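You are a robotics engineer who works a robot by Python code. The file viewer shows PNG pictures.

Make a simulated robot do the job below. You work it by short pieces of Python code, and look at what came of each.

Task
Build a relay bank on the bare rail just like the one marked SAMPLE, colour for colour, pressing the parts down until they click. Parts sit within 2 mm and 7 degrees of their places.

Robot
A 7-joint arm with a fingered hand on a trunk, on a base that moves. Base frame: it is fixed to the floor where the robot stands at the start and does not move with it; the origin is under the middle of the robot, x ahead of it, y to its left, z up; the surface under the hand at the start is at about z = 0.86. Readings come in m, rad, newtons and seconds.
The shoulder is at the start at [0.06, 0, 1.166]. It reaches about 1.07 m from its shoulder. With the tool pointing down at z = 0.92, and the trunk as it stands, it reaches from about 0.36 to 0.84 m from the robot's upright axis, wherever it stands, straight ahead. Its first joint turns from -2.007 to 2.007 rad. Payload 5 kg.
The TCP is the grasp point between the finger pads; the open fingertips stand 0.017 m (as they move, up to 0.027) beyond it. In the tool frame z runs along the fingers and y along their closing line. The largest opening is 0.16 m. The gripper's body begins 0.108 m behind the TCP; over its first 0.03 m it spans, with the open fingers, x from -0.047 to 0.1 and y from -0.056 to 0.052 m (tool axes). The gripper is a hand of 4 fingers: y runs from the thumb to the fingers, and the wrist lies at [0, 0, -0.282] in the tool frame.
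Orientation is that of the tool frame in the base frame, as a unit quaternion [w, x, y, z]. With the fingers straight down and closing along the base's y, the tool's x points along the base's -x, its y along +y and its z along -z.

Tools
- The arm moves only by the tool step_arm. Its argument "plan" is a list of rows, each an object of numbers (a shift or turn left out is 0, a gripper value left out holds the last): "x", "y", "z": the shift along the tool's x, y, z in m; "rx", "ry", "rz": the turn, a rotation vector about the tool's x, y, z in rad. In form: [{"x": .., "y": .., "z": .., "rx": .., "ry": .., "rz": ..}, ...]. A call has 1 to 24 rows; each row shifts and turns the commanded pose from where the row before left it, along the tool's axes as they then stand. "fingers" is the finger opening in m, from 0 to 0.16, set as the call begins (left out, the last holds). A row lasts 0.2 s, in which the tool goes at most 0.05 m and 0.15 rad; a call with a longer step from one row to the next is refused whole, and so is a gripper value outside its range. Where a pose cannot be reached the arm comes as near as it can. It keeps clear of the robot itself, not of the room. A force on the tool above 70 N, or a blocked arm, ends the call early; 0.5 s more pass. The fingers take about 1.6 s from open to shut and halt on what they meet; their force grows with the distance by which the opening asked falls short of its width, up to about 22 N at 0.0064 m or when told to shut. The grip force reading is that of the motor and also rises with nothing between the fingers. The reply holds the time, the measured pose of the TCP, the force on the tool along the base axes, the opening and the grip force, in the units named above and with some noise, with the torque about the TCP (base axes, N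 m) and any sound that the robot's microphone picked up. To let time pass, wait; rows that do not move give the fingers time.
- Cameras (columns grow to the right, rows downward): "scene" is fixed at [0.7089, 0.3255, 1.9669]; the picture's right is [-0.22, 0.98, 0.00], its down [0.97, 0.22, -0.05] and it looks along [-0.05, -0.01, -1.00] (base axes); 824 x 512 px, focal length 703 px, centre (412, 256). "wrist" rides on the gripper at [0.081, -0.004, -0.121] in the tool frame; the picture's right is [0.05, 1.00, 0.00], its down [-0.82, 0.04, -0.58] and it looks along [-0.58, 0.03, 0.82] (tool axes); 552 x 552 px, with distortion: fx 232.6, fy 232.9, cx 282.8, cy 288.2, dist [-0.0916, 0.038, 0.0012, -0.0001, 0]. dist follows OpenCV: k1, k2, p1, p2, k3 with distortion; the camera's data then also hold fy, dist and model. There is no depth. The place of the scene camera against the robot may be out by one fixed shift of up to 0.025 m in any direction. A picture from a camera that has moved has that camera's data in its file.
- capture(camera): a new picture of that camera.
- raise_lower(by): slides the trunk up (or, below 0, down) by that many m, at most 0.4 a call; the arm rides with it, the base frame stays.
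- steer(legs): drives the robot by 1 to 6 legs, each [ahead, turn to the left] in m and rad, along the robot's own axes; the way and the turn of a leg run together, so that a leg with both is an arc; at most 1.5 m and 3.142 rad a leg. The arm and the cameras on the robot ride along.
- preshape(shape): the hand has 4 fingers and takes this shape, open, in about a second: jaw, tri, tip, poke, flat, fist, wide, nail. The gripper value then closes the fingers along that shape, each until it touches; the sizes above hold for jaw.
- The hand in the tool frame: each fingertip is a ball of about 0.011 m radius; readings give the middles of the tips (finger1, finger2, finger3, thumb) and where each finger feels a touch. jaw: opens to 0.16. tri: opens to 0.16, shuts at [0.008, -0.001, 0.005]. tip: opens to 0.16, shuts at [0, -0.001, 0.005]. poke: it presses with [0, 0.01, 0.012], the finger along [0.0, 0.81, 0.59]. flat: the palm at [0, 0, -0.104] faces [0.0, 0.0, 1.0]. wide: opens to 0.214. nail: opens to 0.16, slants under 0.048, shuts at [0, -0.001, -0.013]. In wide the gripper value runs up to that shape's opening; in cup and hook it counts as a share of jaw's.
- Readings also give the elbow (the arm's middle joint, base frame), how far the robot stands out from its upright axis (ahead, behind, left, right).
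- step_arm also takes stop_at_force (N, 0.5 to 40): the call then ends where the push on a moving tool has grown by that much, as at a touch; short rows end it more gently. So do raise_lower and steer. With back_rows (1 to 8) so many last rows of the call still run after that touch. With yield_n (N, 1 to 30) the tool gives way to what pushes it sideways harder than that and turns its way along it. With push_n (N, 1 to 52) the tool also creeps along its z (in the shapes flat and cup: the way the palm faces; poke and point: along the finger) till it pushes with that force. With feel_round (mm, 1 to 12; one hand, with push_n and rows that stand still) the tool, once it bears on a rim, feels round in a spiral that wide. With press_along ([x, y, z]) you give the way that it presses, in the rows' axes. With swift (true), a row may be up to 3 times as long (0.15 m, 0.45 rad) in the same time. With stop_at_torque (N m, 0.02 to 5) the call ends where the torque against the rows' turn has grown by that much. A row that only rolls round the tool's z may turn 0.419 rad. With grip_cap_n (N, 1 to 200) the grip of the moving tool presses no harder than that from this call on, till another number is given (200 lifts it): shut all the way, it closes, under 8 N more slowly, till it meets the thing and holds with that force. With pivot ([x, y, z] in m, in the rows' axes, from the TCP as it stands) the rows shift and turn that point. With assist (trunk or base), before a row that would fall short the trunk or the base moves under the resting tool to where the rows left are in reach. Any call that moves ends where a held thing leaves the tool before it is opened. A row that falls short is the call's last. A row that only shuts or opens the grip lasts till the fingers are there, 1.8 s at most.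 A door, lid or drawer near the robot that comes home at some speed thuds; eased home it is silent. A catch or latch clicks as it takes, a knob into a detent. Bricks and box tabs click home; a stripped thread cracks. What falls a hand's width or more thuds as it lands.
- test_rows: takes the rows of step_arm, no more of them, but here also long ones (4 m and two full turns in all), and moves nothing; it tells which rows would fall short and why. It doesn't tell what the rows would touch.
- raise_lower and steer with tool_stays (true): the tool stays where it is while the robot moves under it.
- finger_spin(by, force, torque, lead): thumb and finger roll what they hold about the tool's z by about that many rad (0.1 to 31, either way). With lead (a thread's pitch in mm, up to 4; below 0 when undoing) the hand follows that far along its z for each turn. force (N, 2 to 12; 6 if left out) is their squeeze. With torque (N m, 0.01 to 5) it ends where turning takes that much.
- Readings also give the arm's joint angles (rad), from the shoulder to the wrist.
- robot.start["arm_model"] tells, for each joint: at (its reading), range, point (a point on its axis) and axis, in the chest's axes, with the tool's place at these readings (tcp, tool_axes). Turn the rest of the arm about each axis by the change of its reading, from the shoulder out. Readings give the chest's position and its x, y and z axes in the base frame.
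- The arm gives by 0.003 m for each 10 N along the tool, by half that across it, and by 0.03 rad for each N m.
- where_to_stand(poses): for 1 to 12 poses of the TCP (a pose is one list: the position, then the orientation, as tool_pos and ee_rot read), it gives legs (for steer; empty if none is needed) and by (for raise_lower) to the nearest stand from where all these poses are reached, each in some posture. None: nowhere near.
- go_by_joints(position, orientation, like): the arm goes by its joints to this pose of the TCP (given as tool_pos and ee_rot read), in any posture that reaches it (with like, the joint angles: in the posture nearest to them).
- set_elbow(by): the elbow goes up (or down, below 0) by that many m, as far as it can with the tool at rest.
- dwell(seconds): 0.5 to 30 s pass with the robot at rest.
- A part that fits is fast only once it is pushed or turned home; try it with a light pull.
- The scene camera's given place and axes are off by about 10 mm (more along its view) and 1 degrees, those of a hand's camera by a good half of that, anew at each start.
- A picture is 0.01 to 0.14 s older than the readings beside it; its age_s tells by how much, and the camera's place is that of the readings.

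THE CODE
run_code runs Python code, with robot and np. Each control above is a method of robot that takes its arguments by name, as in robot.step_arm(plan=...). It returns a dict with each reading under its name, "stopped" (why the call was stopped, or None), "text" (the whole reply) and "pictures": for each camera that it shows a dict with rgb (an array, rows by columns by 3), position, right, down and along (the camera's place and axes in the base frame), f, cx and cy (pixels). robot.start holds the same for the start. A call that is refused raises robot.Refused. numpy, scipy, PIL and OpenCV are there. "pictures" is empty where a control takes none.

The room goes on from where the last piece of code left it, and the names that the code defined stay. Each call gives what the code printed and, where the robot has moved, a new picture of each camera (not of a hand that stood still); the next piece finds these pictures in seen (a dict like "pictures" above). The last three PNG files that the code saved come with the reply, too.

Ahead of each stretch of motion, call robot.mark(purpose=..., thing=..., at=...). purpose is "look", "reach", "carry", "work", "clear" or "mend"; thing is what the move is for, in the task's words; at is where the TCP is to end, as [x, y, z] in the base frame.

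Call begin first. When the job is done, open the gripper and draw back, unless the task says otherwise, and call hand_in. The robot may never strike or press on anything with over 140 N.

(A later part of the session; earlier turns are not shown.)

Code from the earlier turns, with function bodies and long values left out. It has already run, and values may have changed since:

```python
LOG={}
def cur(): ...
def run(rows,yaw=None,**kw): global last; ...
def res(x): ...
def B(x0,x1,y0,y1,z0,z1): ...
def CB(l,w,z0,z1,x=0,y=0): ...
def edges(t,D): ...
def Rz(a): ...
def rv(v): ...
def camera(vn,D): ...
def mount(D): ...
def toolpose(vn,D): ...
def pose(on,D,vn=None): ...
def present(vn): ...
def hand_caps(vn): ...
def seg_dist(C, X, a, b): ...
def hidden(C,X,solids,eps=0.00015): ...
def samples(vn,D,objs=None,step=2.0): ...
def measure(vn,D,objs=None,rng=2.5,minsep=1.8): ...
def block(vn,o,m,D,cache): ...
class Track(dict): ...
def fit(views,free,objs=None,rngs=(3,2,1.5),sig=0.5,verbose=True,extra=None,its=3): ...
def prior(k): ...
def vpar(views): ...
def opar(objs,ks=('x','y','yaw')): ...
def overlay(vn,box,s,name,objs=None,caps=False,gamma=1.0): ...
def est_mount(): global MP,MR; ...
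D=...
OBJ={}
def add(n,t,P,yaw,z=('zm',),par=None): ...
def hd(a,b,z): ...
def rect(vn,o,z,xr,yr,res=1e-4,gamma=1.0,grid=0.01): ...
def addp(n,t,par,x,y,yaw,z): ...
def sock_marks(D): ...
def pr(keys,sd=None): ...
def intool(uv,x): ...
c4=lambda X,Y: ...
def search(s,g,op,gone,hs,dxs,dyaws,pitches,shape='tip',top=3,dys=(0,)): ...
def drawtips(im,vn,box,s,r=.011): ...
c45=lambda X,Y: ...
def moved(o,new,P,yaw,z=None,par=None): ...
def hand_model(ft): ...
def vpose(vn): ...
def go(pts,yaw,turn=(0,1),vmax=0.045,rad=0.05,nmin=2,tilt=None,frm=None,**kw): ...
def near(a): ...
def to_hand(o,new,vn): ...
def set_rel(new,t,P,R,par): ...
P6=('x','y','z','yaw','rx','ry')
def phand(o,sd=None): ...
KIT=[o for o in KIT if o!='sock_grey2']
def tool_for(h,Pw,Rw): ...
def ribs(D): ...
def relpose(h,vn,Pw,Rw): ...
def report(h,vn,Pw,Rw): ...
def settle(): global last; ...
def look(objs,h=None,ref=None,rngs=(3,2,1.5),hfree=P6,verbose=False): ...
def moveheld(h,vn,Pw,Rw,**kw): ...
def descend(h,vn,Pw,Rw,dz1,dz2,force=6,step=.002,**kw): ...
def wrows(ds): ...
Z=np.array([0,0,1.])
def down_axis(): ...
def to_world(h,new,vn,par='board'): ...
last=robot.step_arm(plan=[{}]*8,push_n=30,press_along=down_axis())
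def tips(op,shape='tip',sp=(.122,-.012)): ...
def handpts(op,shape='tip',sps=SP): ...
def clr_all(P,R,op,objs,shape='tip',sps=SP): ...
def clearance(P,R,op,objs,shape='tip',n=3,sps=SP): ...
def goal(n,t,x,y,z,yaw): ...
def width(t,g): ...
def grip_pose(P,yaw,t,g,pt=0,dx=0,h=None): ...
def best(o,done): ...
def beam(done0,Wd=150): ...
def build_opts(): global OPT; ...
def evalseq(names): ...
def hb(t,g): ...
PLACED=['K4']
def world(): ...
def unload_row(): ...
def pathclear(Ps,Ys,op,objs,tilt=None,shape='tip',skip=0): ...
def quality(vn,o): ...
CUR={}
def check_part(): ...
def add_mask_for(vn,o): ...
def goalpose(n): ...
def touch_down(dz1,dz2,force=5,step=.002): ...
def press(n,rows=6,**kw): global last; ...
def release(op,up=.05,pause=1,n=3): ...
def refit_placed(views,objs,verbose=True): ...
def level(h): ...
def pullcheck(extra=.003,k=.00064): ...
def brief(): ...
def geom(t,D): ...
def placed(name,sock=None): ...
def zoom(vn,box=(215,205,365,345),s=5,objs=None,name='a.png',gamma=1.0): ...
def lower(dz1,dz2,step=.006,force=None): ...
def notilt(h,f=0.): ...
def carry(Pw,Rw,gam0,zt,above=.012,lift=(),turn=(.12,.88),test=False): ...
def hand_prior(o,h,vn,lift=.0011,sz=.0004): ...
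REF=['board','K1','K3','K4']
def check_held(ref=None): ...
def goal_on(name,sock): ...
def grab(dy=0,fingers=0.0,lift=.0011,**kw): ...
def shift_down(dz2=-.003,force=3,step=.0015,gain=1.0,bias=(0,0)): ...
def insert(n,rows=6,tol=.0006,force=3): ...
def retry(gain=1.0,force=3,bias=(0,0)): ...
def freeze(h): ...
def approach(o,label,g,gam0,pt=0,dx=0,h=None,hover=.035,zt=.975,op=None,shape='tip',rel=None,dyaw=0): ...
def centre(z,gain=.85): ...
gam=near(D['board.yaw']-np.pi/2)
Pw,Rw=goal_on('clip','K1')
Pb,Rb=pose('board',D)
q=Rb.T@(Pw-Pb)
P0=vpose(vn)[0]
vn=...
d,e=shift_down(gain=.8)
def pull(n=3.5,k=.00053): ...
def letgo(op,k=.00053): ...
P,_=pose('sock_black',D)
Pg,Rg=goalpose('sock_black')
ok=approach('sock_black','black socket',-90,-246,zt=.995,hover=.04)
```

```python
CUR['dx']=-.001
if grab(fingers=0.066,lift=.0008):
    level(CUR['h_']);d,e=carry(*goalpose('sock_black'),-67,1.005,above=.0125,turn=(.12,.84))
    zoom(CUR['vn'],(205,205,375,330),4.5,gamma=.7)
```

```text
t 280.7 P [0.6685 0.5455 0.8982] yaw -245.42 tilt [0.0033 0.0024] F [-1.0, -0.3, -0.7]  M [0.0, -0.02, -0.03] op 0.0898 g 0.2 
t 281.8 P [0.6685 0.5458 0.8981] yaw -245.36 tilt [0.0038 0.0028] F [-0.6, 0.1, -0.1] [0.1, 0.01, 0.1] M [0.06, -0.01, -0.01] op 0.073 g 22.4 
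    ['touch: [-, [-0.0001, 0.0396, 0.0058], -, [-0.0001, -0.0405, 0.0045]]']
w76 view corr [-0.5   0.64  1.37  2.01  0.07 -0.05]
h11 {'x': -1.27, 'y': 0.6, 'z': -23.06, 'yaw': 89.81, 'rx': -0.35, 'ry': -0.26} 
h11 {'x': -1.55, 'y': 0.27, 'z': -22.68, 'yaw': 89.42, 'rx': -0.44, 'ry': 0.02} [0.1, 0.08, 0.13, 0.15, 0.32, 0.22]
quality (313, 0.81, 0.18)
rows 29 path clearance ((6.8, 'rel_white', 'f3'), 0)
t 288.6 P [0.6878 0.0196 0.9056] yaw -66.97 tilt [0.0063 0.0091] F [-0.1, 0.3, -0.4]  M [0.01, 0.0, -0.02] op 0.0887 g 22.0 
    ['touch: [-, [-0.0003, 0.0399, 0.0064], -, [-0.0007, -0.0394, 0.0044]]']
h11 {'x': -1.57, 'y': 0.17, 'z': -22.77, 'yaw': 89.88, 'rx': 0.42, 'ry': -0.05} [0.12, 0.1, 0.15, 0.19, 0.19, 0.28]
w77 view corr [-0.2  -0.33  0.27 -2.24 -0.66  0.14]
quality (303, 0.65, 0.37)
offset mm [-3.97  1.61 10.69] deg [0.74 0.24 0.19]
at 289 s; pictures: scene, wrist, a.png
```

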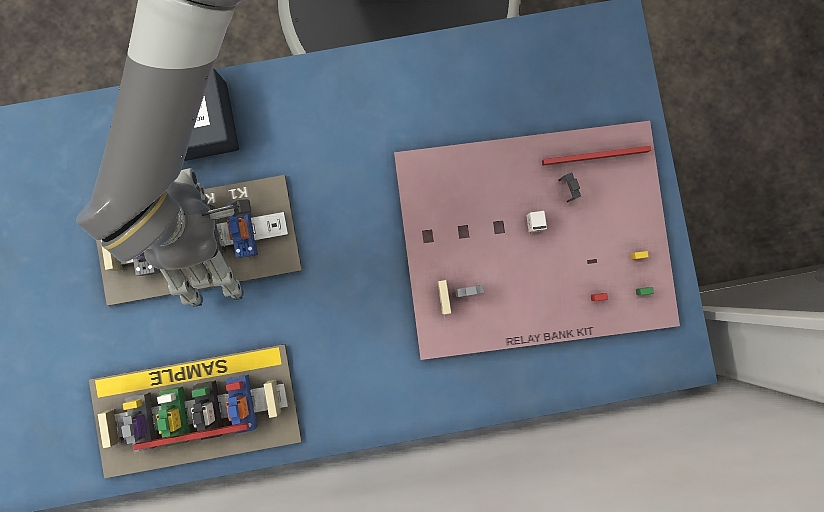

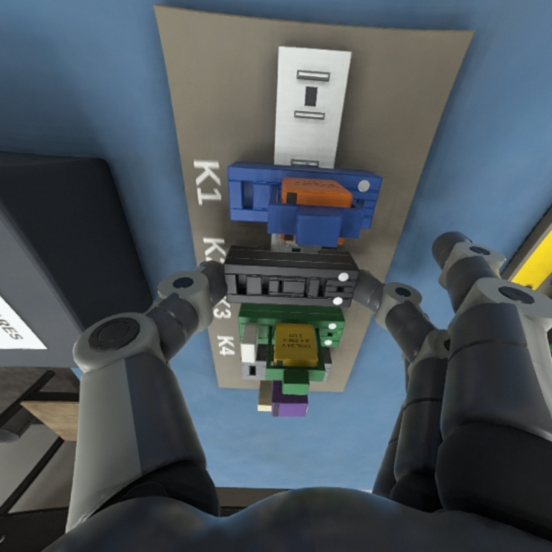

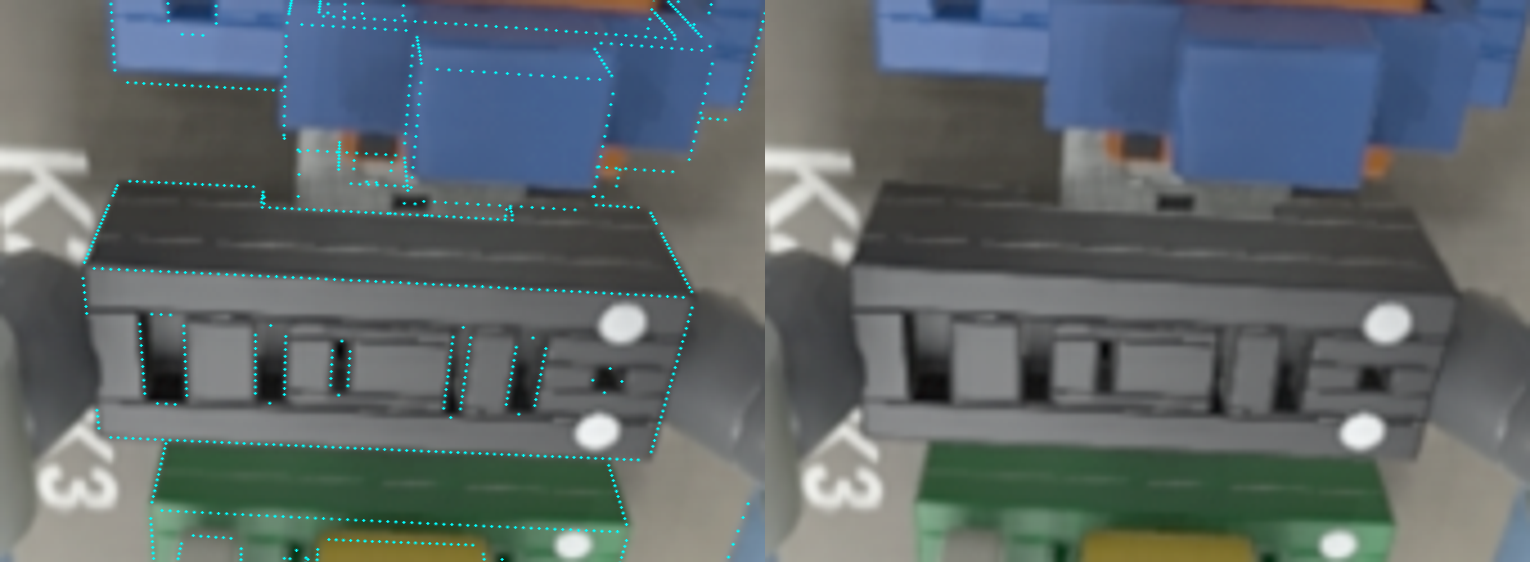

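```python
import inspect
for k in ['board','K1','K2','K3','K4','R1','C1','R3','C3','T3','R4','E4','h11','w77','w76']:
    try:
        print(k, np.round(np.array(P6(k)),5) if k in OBJ else None)
    except Exception as e:
        print(k,'err',e)
print(CUR)
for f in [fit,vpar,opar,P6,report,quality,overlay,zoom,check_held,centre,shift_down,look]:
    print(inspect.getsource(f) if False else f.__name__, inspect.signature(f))
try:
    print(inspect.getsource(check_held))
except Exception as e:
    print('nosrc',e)
print(PLACED,REF)
```

```text
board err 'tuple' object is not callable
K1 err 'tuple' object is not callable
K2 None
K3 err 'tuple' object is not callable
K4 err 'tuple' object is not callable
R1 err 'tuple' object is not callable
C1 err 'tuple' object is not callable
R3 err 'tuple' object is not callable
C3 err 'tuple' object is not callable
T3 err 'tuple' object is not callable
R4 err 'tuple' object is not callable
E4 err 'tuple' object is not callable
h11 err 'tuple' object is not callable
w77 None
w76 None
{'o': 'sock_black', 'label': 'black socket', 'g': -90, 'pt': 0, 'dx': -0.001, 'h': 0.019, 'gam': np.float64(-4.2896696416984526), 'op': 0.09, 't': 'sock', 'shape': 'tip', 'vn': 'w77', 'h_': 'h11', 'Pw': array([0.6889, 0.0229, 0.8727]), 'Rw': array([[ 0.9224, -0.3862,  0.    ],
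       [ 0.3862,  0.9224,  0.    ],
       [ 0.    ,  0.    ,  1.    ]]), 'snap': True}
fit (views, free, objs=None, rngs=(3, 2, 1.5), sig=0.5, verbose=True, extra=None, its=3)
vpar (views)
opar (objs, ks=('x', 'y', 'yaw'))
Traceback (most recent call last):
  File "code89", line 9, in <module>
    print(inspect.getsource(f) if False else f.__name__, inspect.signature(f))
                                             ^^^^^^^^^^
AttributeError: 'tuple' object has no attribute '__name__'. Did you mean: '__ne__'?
at 289 s; pictures: none, as the robot has not moved
```

```python
for k in ['board','K1','K3','K4','R1','C1','R3','C3','T3','R4','E4','h11']:
    print(k, [round(D[k+'.'+p]*1000,2) for p in P6 if k+'.'+p in D])
for v in ['w73','w74','w75','w76','w77']:
    print(v,[round(D[v+'.'+p]*1000,2) for p in 'abcdef'])
zoom('w77',box=(130,130,440,400),s=3,objs=PLACED+['board','h11'],name='a.png',gamma=0.7)
zoom('w77',box=(130,130,440,400),s=3,objs=[],name='b.png',gamma=0.7)
```

```text
board [np.float64(698.51), np.float64(-0.18), np.float64(396.49)]
K1 [np.float64(-0.33), np.float64(74.94), np.float64(1.54), np.float64(-0.3), np.float64(-1.89), np.float64(-0.82)]
K3 [np.float64(0.55), np.float64(-25.07), np.float64(1.58), np.float64(-0.59), np.float64(1.26), np.float64(-1.52)]
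K4 [np.float64(0.07), np.float64(-75.19), np.float64(1.41), np.float64(1.77), np.float64(0.82), np.float64(-2.33)]
R1 [1.96, 74.64, 27.96, -3133.28, 0.0, 0.0]
C1 [1.88, 74.8, 21.96, 3.8, 0.0, 0.0]
R3 [np.float64(2.39), np.float64(-25.56), np.float64(28.35), np.float64(3144.34), np.float64(9.47), np.float64(-5.86)]
C3 [np.float64(2.93), np.float64(-25.4), np.float64(22.01), np.float64(5.57), np.float64(-10.11), np.float64(-6.04)]
T3 [np.float64(-29.39), np.float64(-25.46), np.float64(28.43), np.float64(1556.16), np.float64(-14.67), np.float64(25.79)]
R4 [2.38, -75.49, 27.96, 3138.23, 0.0, 0.0]
E4 [0.05, -122.2, 1.5, -4.51, 0.0, 0.0]
h11 [np.float64(-1.57), np.float64(0.17), np.float64(-22.77), np.float64(1568.64), np.float64(7.3), np.float64(-0.87)]
w73 [np.float64(-0.6), np.float64(0.16), np.float64(1.51), np.float64(0.66), np.float64(0.15), np.float64(0.67)]
w74 [np.float64(-1.45), np.float64(1.09), np.float64(1.0), np.float64(-1.32), np.float64(0.0), np.float64(0.07)]
w75 [np.float64(-0.52), np.float64(0.35), np.float64(0.35), np.float64(-0.81), np.float64(1.03), np.float64(-2.43)]
w76 [np.float64(-0.5), np.float64(0.64), np.float64(1.37), np.float64(2.01), np.float64(0.07), np.float64(-0.05)]
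w77 [np.float64(-0.2), np.float64(-0.33), np.float64(0.27), np.float64(-2.24), np.float64(-0.66), np.float64(0.14)]
at 289 s; pictures: a.png, b.png
```

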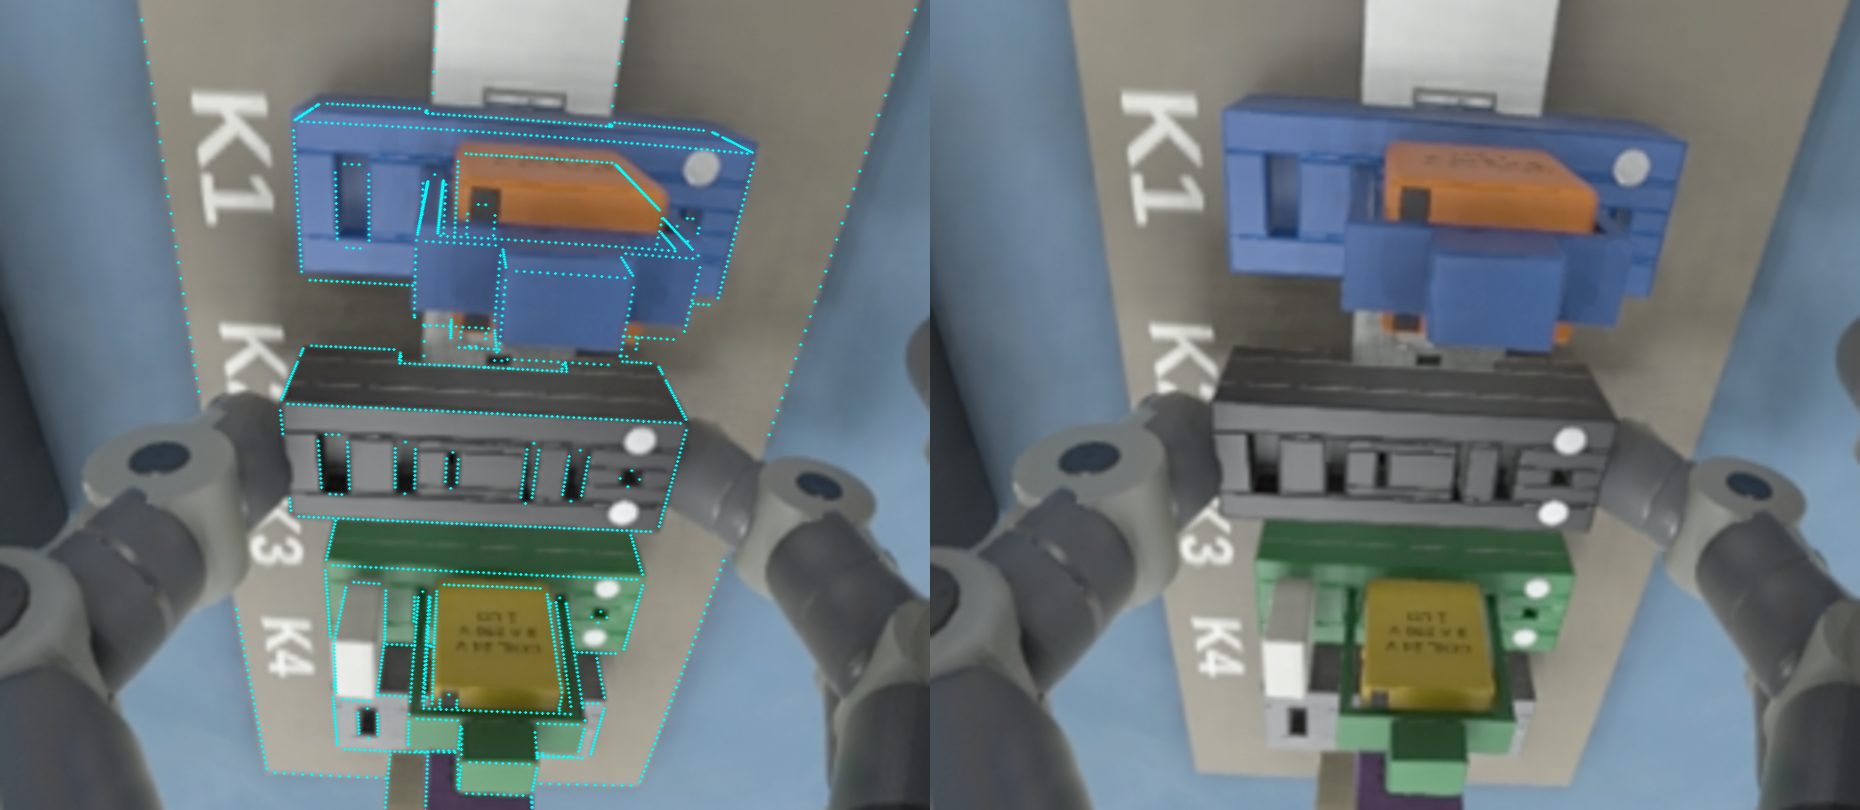

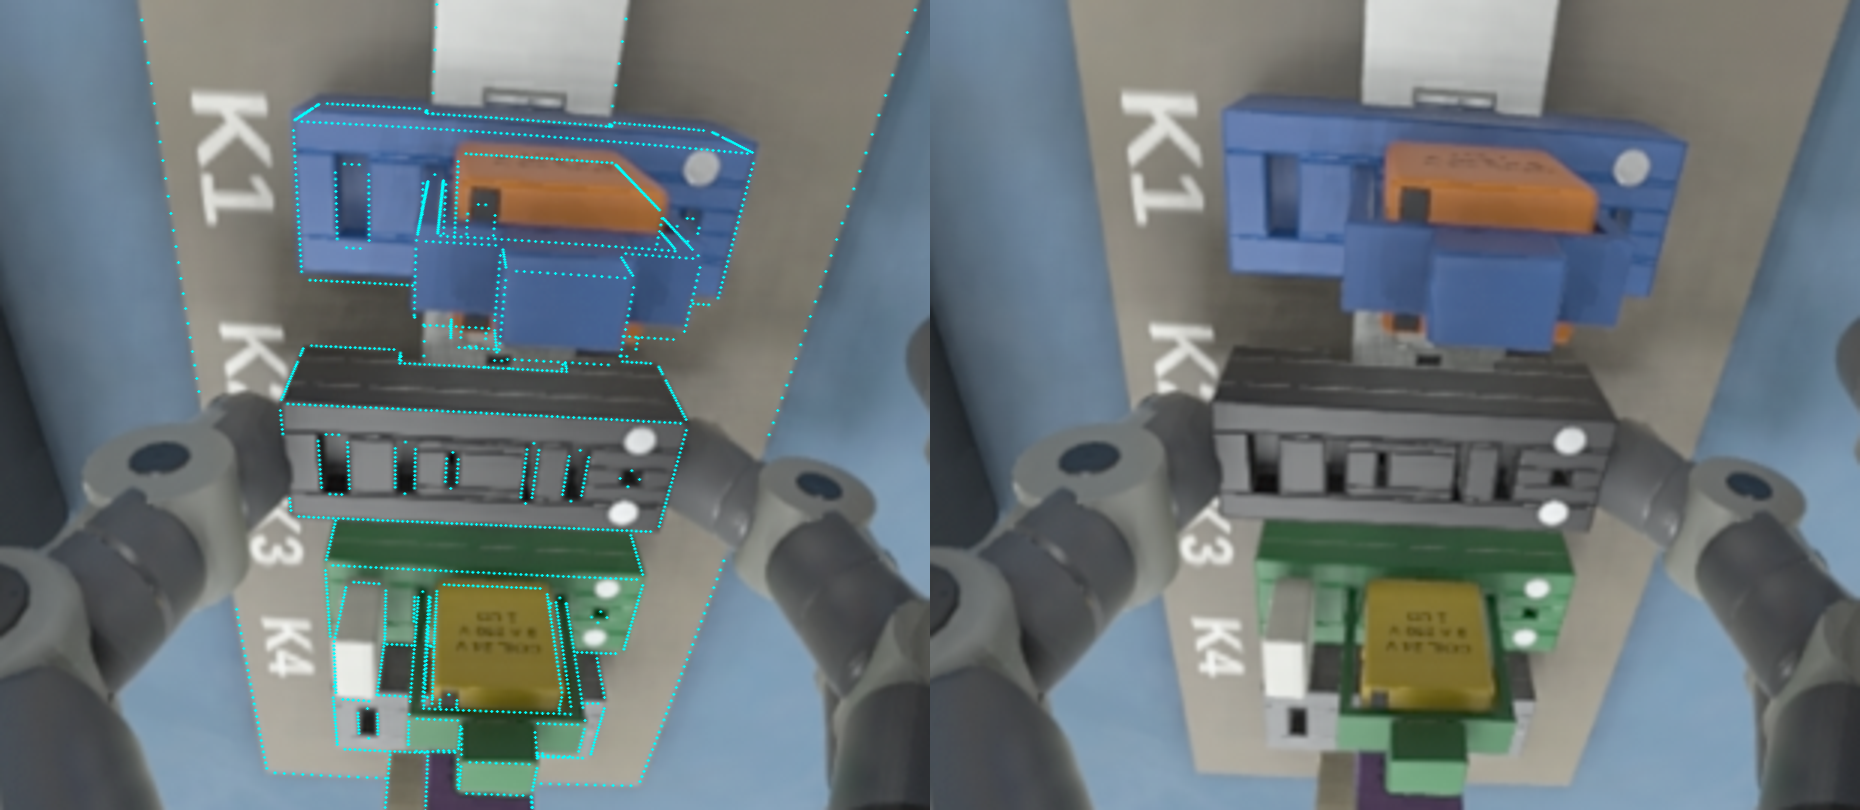

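```python
D0=dict(D)
fit(['w77'],vpar(['w77']),objs=['board','K3','K4','R3','C3','T3'],rngs=(6,4,2,1.5))
print([round(D['w77.'+p]*1000,2) for p in 'abcdef'])
for o in ['board','K3','K4','K1']: print(o,quality('w77',o))
zoom('w77',box=(130,130,440,400),s=3,objs=PLACED+['board','h11'],name='a.png',gamma=0.7)
D1=dict(D)
D.update(D0)
fit(['w77'],vpar(['w77']),objs=['board','K1','K3','K4','R3','C3','T3','R1','C1'],rngs=(6,4,2,1.5))
print([round(D['w77.'+p]*1000,2) for p in 'abcdef'])
for o in ['board','K3','K4','K1']: print(o,quality('w77',o))
zoom('w77',box=(130,130,440,400),s=3,objs=PLACED+['board','h11'],name='b.png',gamma=0.7)
```

```text
w77 692 med 0.24; 
[np.float64(-0.18), np.float64(1.03), np.float64(1.35), np.float64(-0.24), np.float64(-0.82), np.float64(-0.2)]
board (207, 0.95, 0.11)
K3 (120, 0.75, 0.29)
K4 (75, 0.75, 0.32)
K1 (239, 0.48, 0.58)
w77 1212 med 0.36; 
[np.float64(-0.31), np.float64(1.76), np.float64(1.65), np.float64(2.71), np.float64(-0.31), np.float64(-0.09)]
board (207, 0.82, 0.2)
K3 (119, 0.79, 0.2)
K4 (75, 0.71, 0.32)
K1 (237, 0.62, 0.37)
at 289 s; pictures: a.png, b.png
```

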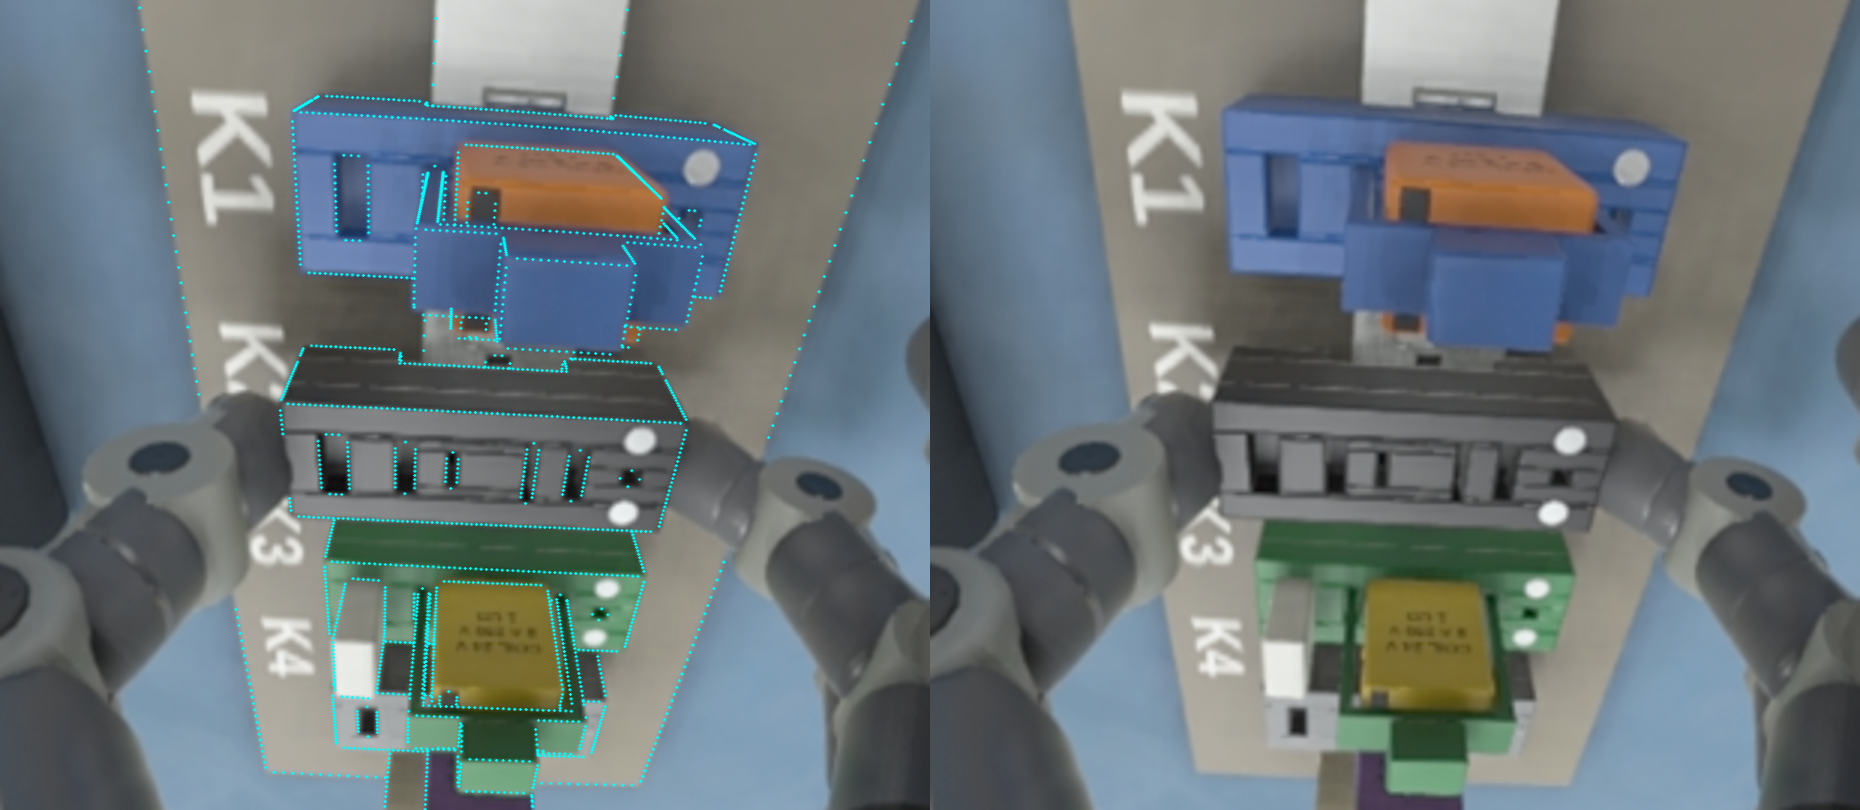

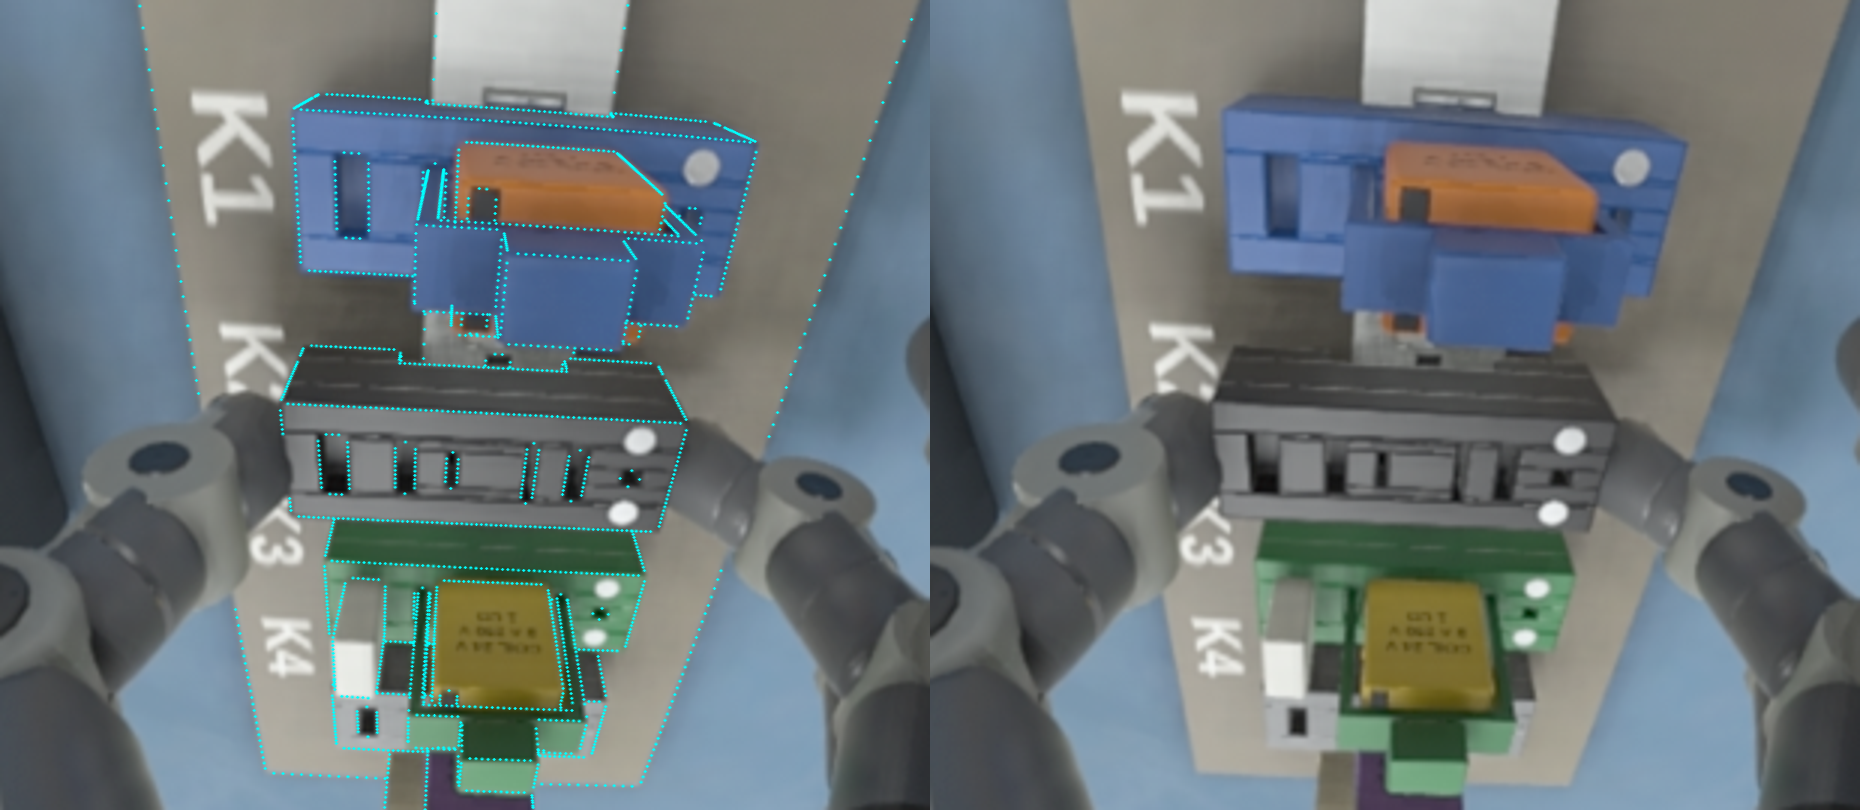

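```python
fit(['w77'],vpar(['w77'])+opar(['h11'],P6),objs=['board','K1','K3','K4','R3','C3','T3','R1','h11'],rngs=(3,2,1.5))
print([round(D['w77.'+p]*1000,2) for p in 'abcdef'])
print([round(D['h11.'+p]*1000,2) for p in P6], quality('w77','h11'))
report('h11','w77',CUR['Pw'],CUR['Rw'])
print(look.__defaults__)
d=list(look.__defaults__); d[2]=(5,3,2,1.5); look.__defaults__=tuple(d)
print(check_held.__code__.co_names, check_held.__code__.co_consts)
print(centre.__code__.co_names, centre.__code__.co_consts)
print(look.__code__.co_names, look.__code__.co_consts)
brief()
```

```text
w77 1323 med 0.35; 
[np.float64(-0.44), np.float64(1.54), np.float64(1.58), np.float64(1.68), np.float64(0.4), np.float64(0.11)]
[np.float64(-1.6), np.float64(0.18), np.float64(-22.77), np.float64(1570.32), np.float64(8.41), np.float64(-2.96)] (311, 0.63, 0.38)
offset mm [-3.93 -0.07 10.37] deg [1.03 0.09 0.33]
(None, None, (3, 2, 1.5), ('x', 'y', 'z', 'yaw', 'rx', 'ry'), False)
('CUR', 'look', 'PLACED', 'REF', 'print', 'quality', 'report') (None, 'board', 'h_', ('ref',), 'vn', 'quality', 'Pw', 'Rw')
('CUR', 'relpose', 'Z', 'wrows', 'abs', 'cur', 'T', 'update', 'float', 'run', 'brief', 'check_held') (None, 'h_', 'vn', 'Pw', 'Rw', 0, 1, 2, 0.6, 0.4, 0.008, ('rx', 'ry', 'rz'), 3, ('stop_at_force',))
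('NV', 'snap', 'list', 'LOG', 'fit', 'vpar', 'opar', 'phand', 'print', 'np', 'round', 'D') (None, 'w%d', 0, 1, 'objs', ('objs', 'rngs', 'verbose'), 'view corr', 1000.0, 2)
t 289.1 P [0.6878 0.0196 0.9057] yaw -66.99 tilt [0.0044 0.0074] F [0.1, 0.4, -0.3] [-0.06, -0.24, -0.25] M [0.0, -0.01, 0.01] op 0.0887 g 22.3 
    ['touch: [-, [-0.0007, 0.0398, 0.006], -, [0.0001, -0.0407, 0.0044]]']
at 289 s; pictures: none, as the robot has not moved
```

```python
robot.mark(purpose='carry',thing='black socket',at=[0.6915,0.0212,0.895])
centre(.0085)
zoom(CUR['vn'],box=(130,130,440,400),s=3,objs=PLACED+['board','h11'],name='a.png',gamma=0.7)
```

```text
t 290.0 P [0.6903 0.0213 0.9045] yaw -67.00 tilt [0.0045 0.0087] F [0.9, -1.0, -0.1] [0.09, 0.0, -0.3] M [0.01, 0.03, 0.01] op 0.0887 g 22.3 
    ['touch: [-, [-0.0002, 0.0403, 0.0063], -, [-0.0003, -0.04, 0.0037]]']
h11 {'x': -1.54, 'y': 0.2, 'z': -22.64, 'yaw': 89.99, 'rx': 0.25, 'ry': -0.22} [0.12, 0.1, 0.14, 0.18, 0.19, 0.28]
w78 view corr [-0.71  1.65  0.5  -0.71 -0.36  0.05]
quality (311, 0.68, 0.33)
offset mm [-0.96  0.45  9.18] deg [0.7  0.07 0.3 ]
at 290 s; pictures: scene, wrist, a.png
```

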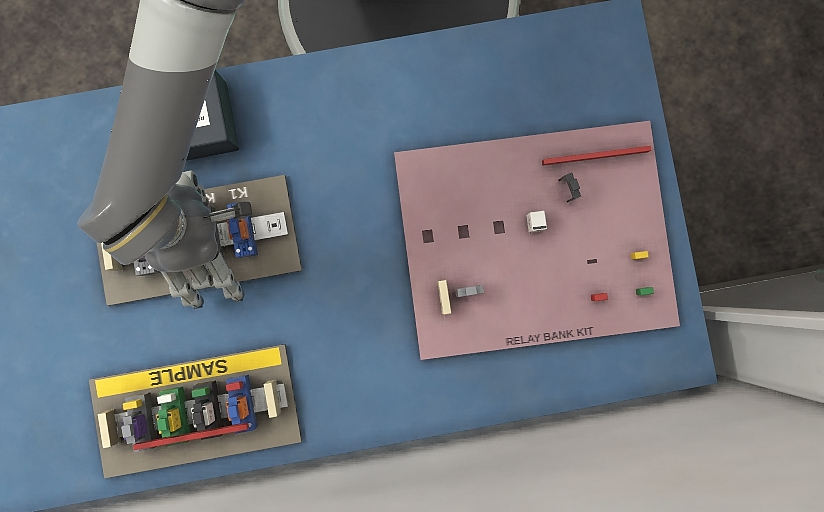

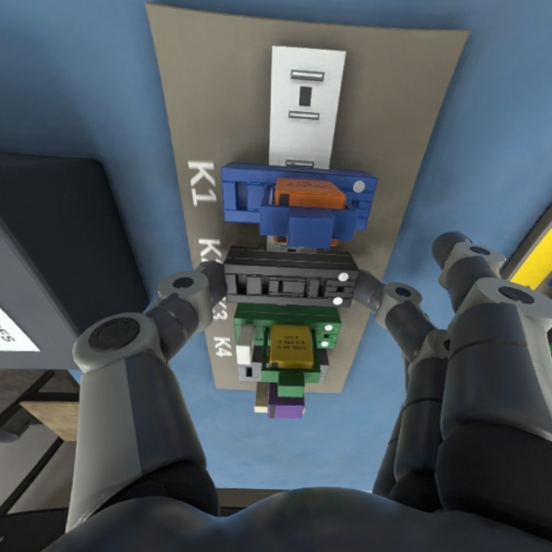

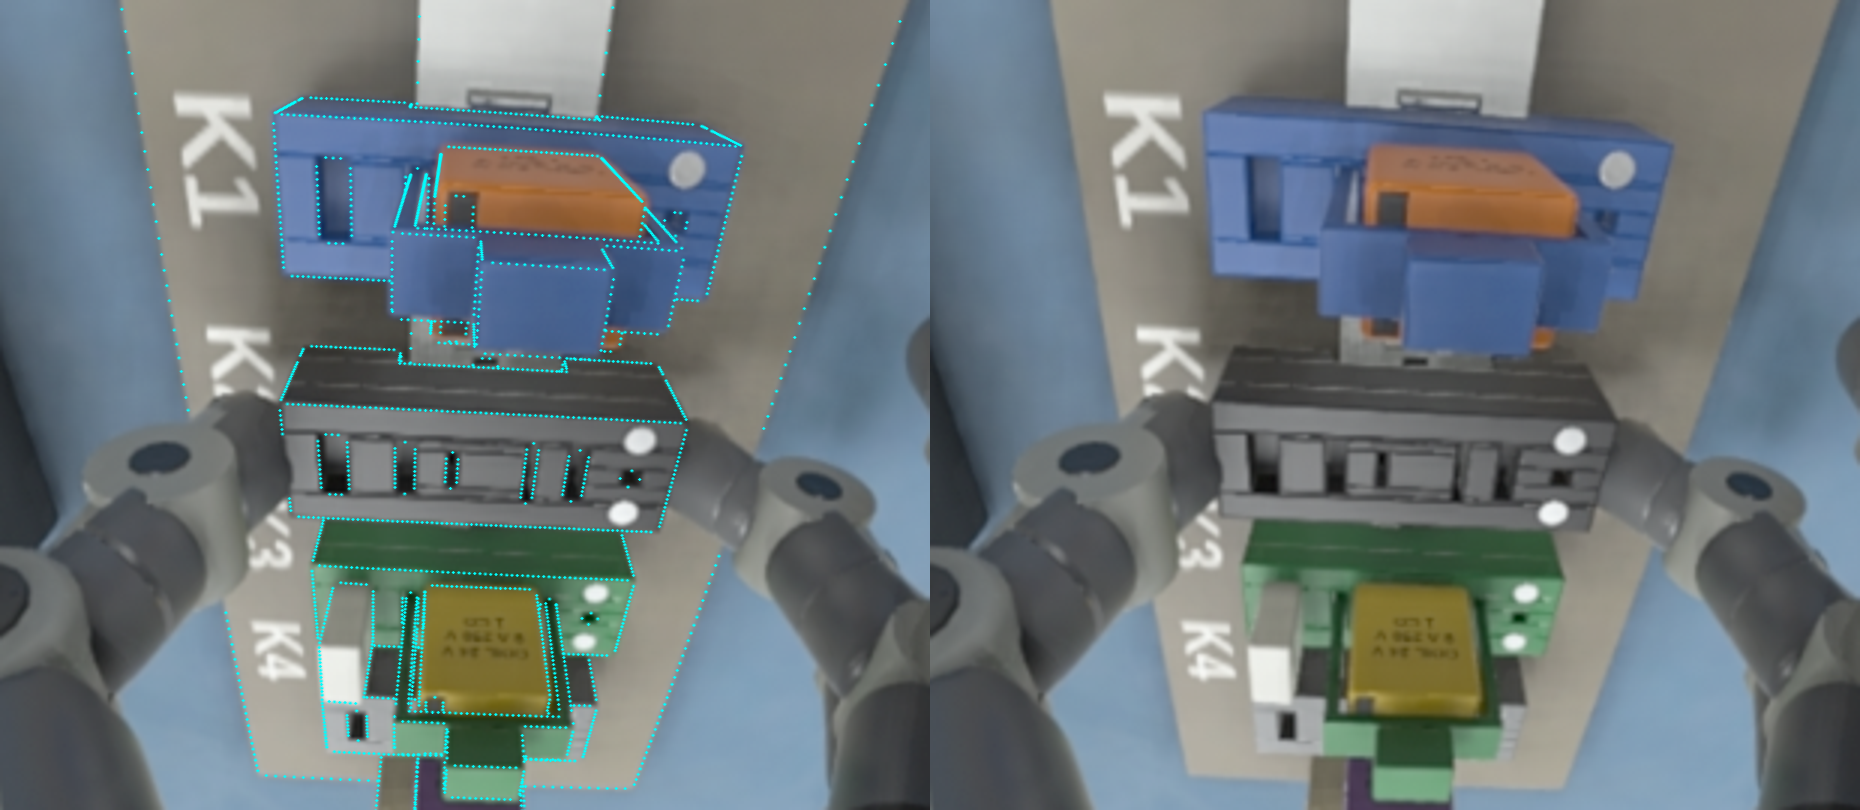

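```python
shift_down(force=5)
print(CUR['snap'])
```

```text
t 292.0 P [0.6923 0.0205 0.901 ] yaw -66.96 tilt [0.0045 0.0091] F [0.1, 0.6, 1.2]  M [0.02, 0.0, 0.02] op 0.089 g 21.7 STOP stopped in row 7: the force on the tool changed by as much as was aske
    ['touch: [-, [0.0001, 0.04, 0.0062], -, [0.0, -0.0395, 0.0041]]']
h11 {'x': -2.12, 'y': 0.41, 'z': -22.57, 'yaw': 90.2, 'rx': 2.52, 'ry': -0.71} [0.13, 0.12, 0.16, 0.22, 0.2, 0.32]
w79 view corr [-1.09  1.17  1.14  0.18 -0.26 -0.64]
quality (304, 0.7, 0.36)
offset mm [ 0.98 -0.11  4.88] deg [ 2.97 -0.48  0.52]
False
at 292 s; pictures: scene, wrist
```

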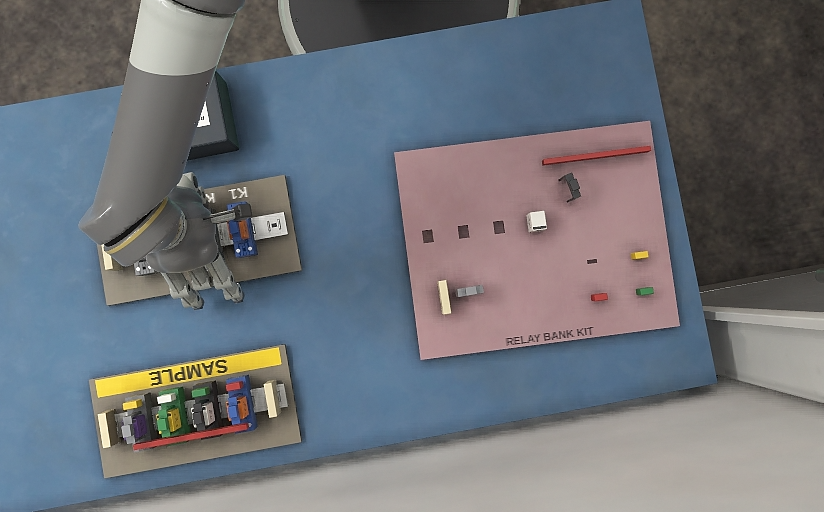

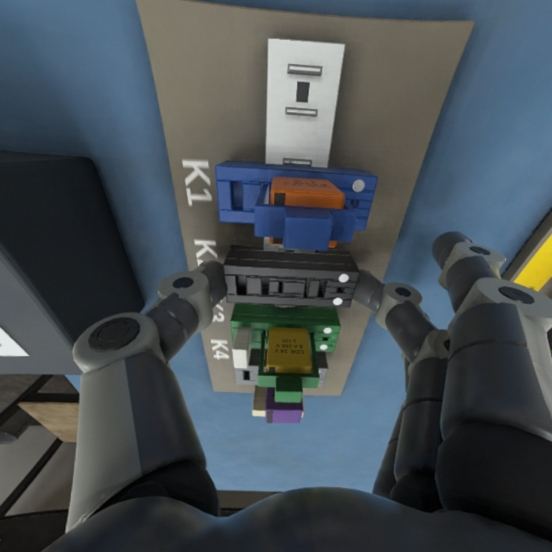

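```python
zoom(CUR['vn'],box=(200,200,380,350),s=5,objs=PLACED+['board','h11'],name='a.png',gamma=0.6)
print(last['text'])
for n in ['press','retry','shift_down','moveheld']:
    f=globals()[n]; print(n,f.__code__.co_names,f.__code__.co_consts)
```

```text
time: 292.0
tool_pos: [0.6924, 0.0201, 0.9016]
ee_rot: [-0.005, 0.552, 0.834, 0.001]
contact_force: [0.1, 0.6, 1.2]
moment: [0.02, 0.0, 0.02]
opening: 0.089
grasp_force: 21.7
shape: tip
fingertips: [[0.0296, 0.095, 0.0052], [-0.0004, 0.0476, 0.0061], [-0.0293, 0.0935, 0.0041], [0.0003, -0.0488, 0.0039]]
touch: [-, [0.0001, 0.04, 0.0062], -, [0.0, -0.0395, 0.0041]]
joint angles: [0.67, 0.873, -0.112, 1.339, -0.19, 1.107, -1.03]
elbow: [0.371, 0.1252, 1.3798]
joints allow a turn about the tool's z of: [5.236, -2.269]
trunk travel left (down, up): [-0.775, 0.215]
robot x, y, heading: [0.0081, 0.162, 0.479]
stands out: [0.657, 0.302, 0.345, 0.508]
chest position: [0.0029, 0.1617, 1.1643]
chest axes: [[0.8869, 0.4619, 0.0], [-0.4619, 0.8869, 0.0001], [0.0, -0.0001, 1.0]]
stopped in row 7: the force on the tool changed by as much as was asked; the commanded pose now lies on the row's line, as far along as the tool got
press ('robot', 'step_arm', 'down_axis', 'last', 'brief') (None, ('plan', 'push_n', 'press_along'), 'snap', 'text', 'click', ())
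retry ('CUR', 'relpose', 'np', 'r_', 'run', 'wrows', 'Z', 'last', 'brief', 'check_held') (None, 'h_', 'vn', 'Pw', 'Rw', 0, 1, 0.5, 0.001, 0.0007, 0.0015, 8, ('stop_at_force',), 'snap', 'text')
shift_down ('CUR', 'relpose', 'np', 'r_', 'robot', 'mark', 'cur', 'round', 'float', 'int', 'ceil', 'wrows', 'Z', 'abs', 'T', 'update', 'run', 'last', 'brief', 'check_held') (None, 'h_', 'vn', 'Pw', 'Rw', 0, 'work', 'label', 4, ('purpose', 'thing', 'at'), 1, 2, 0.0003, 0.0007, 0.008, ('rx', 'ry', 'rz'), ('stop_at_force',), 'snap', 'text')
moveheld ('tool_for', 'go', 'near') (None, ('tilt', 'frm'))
at 292 s; pictures: a.png
```

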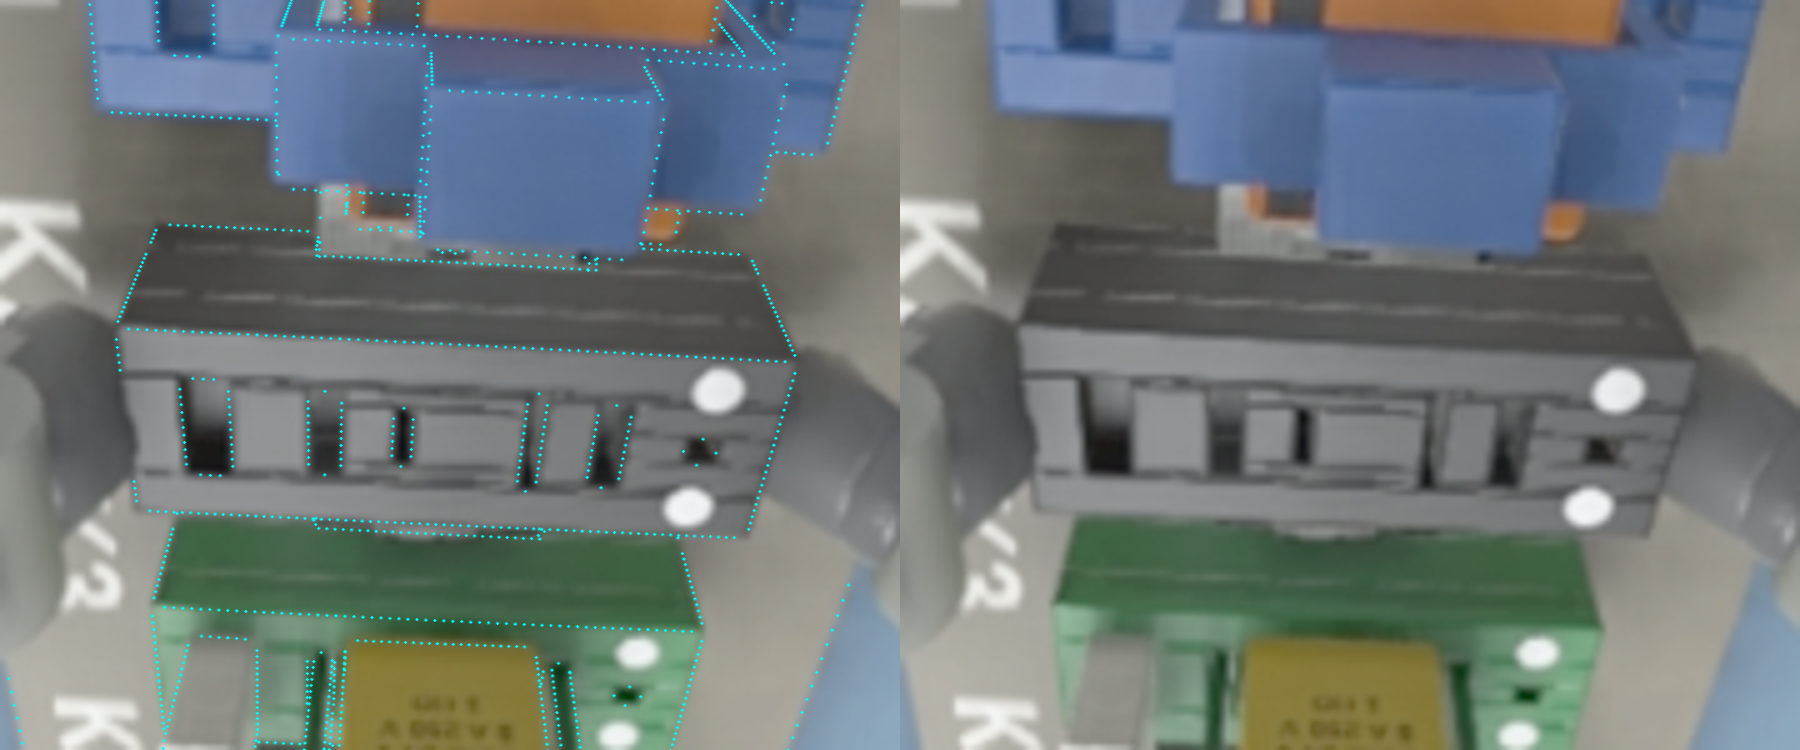

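```python
robot.mark(purpose='work',thing='black socket',at=[0.692,0.0205,0.895])
ok=press(24,7)
print(ok)
check_held()
zoom(CUR['vn'],box=(200,200,380,350),s=5,objs=PLACED+['board','h11'],name='a.png',gamma=0.6)
```

```text
t 293.8 P [0.6921 0.0215 0.8935] yaw -67.00 tilt [0.0023 0.0038] F [-0.7, 0.6, 15.2] [-2.36, 0.74, 17.03] M [-0.01, -0.02, -0.01] op 0.0892 g 22.1 
    ['touch: [-, [-0.0003, 0.0398, 0.0064], -, [0.0004, -0.0393, 0.0043]]', 'heard: snap']
True
h11 {'x': -1.16, 'y': 0.38, 'z': -22.15, 'yaw': 90.31, 'rx': 1.48, 'ry': -0.8} [0.17, 0.12, 0.17, 0.22, 0.24, 0.33]
w80 view corr [-0.54 -0.25  1.24  0.44  0.36  0.74]
quality (266, 0.69, 0.27)
offset mm [ 0.9  -0.91 -1.71] deg [ 1.8  -0.66  0.66]
at 294 s; pictures: scene, wrist, a.png
```

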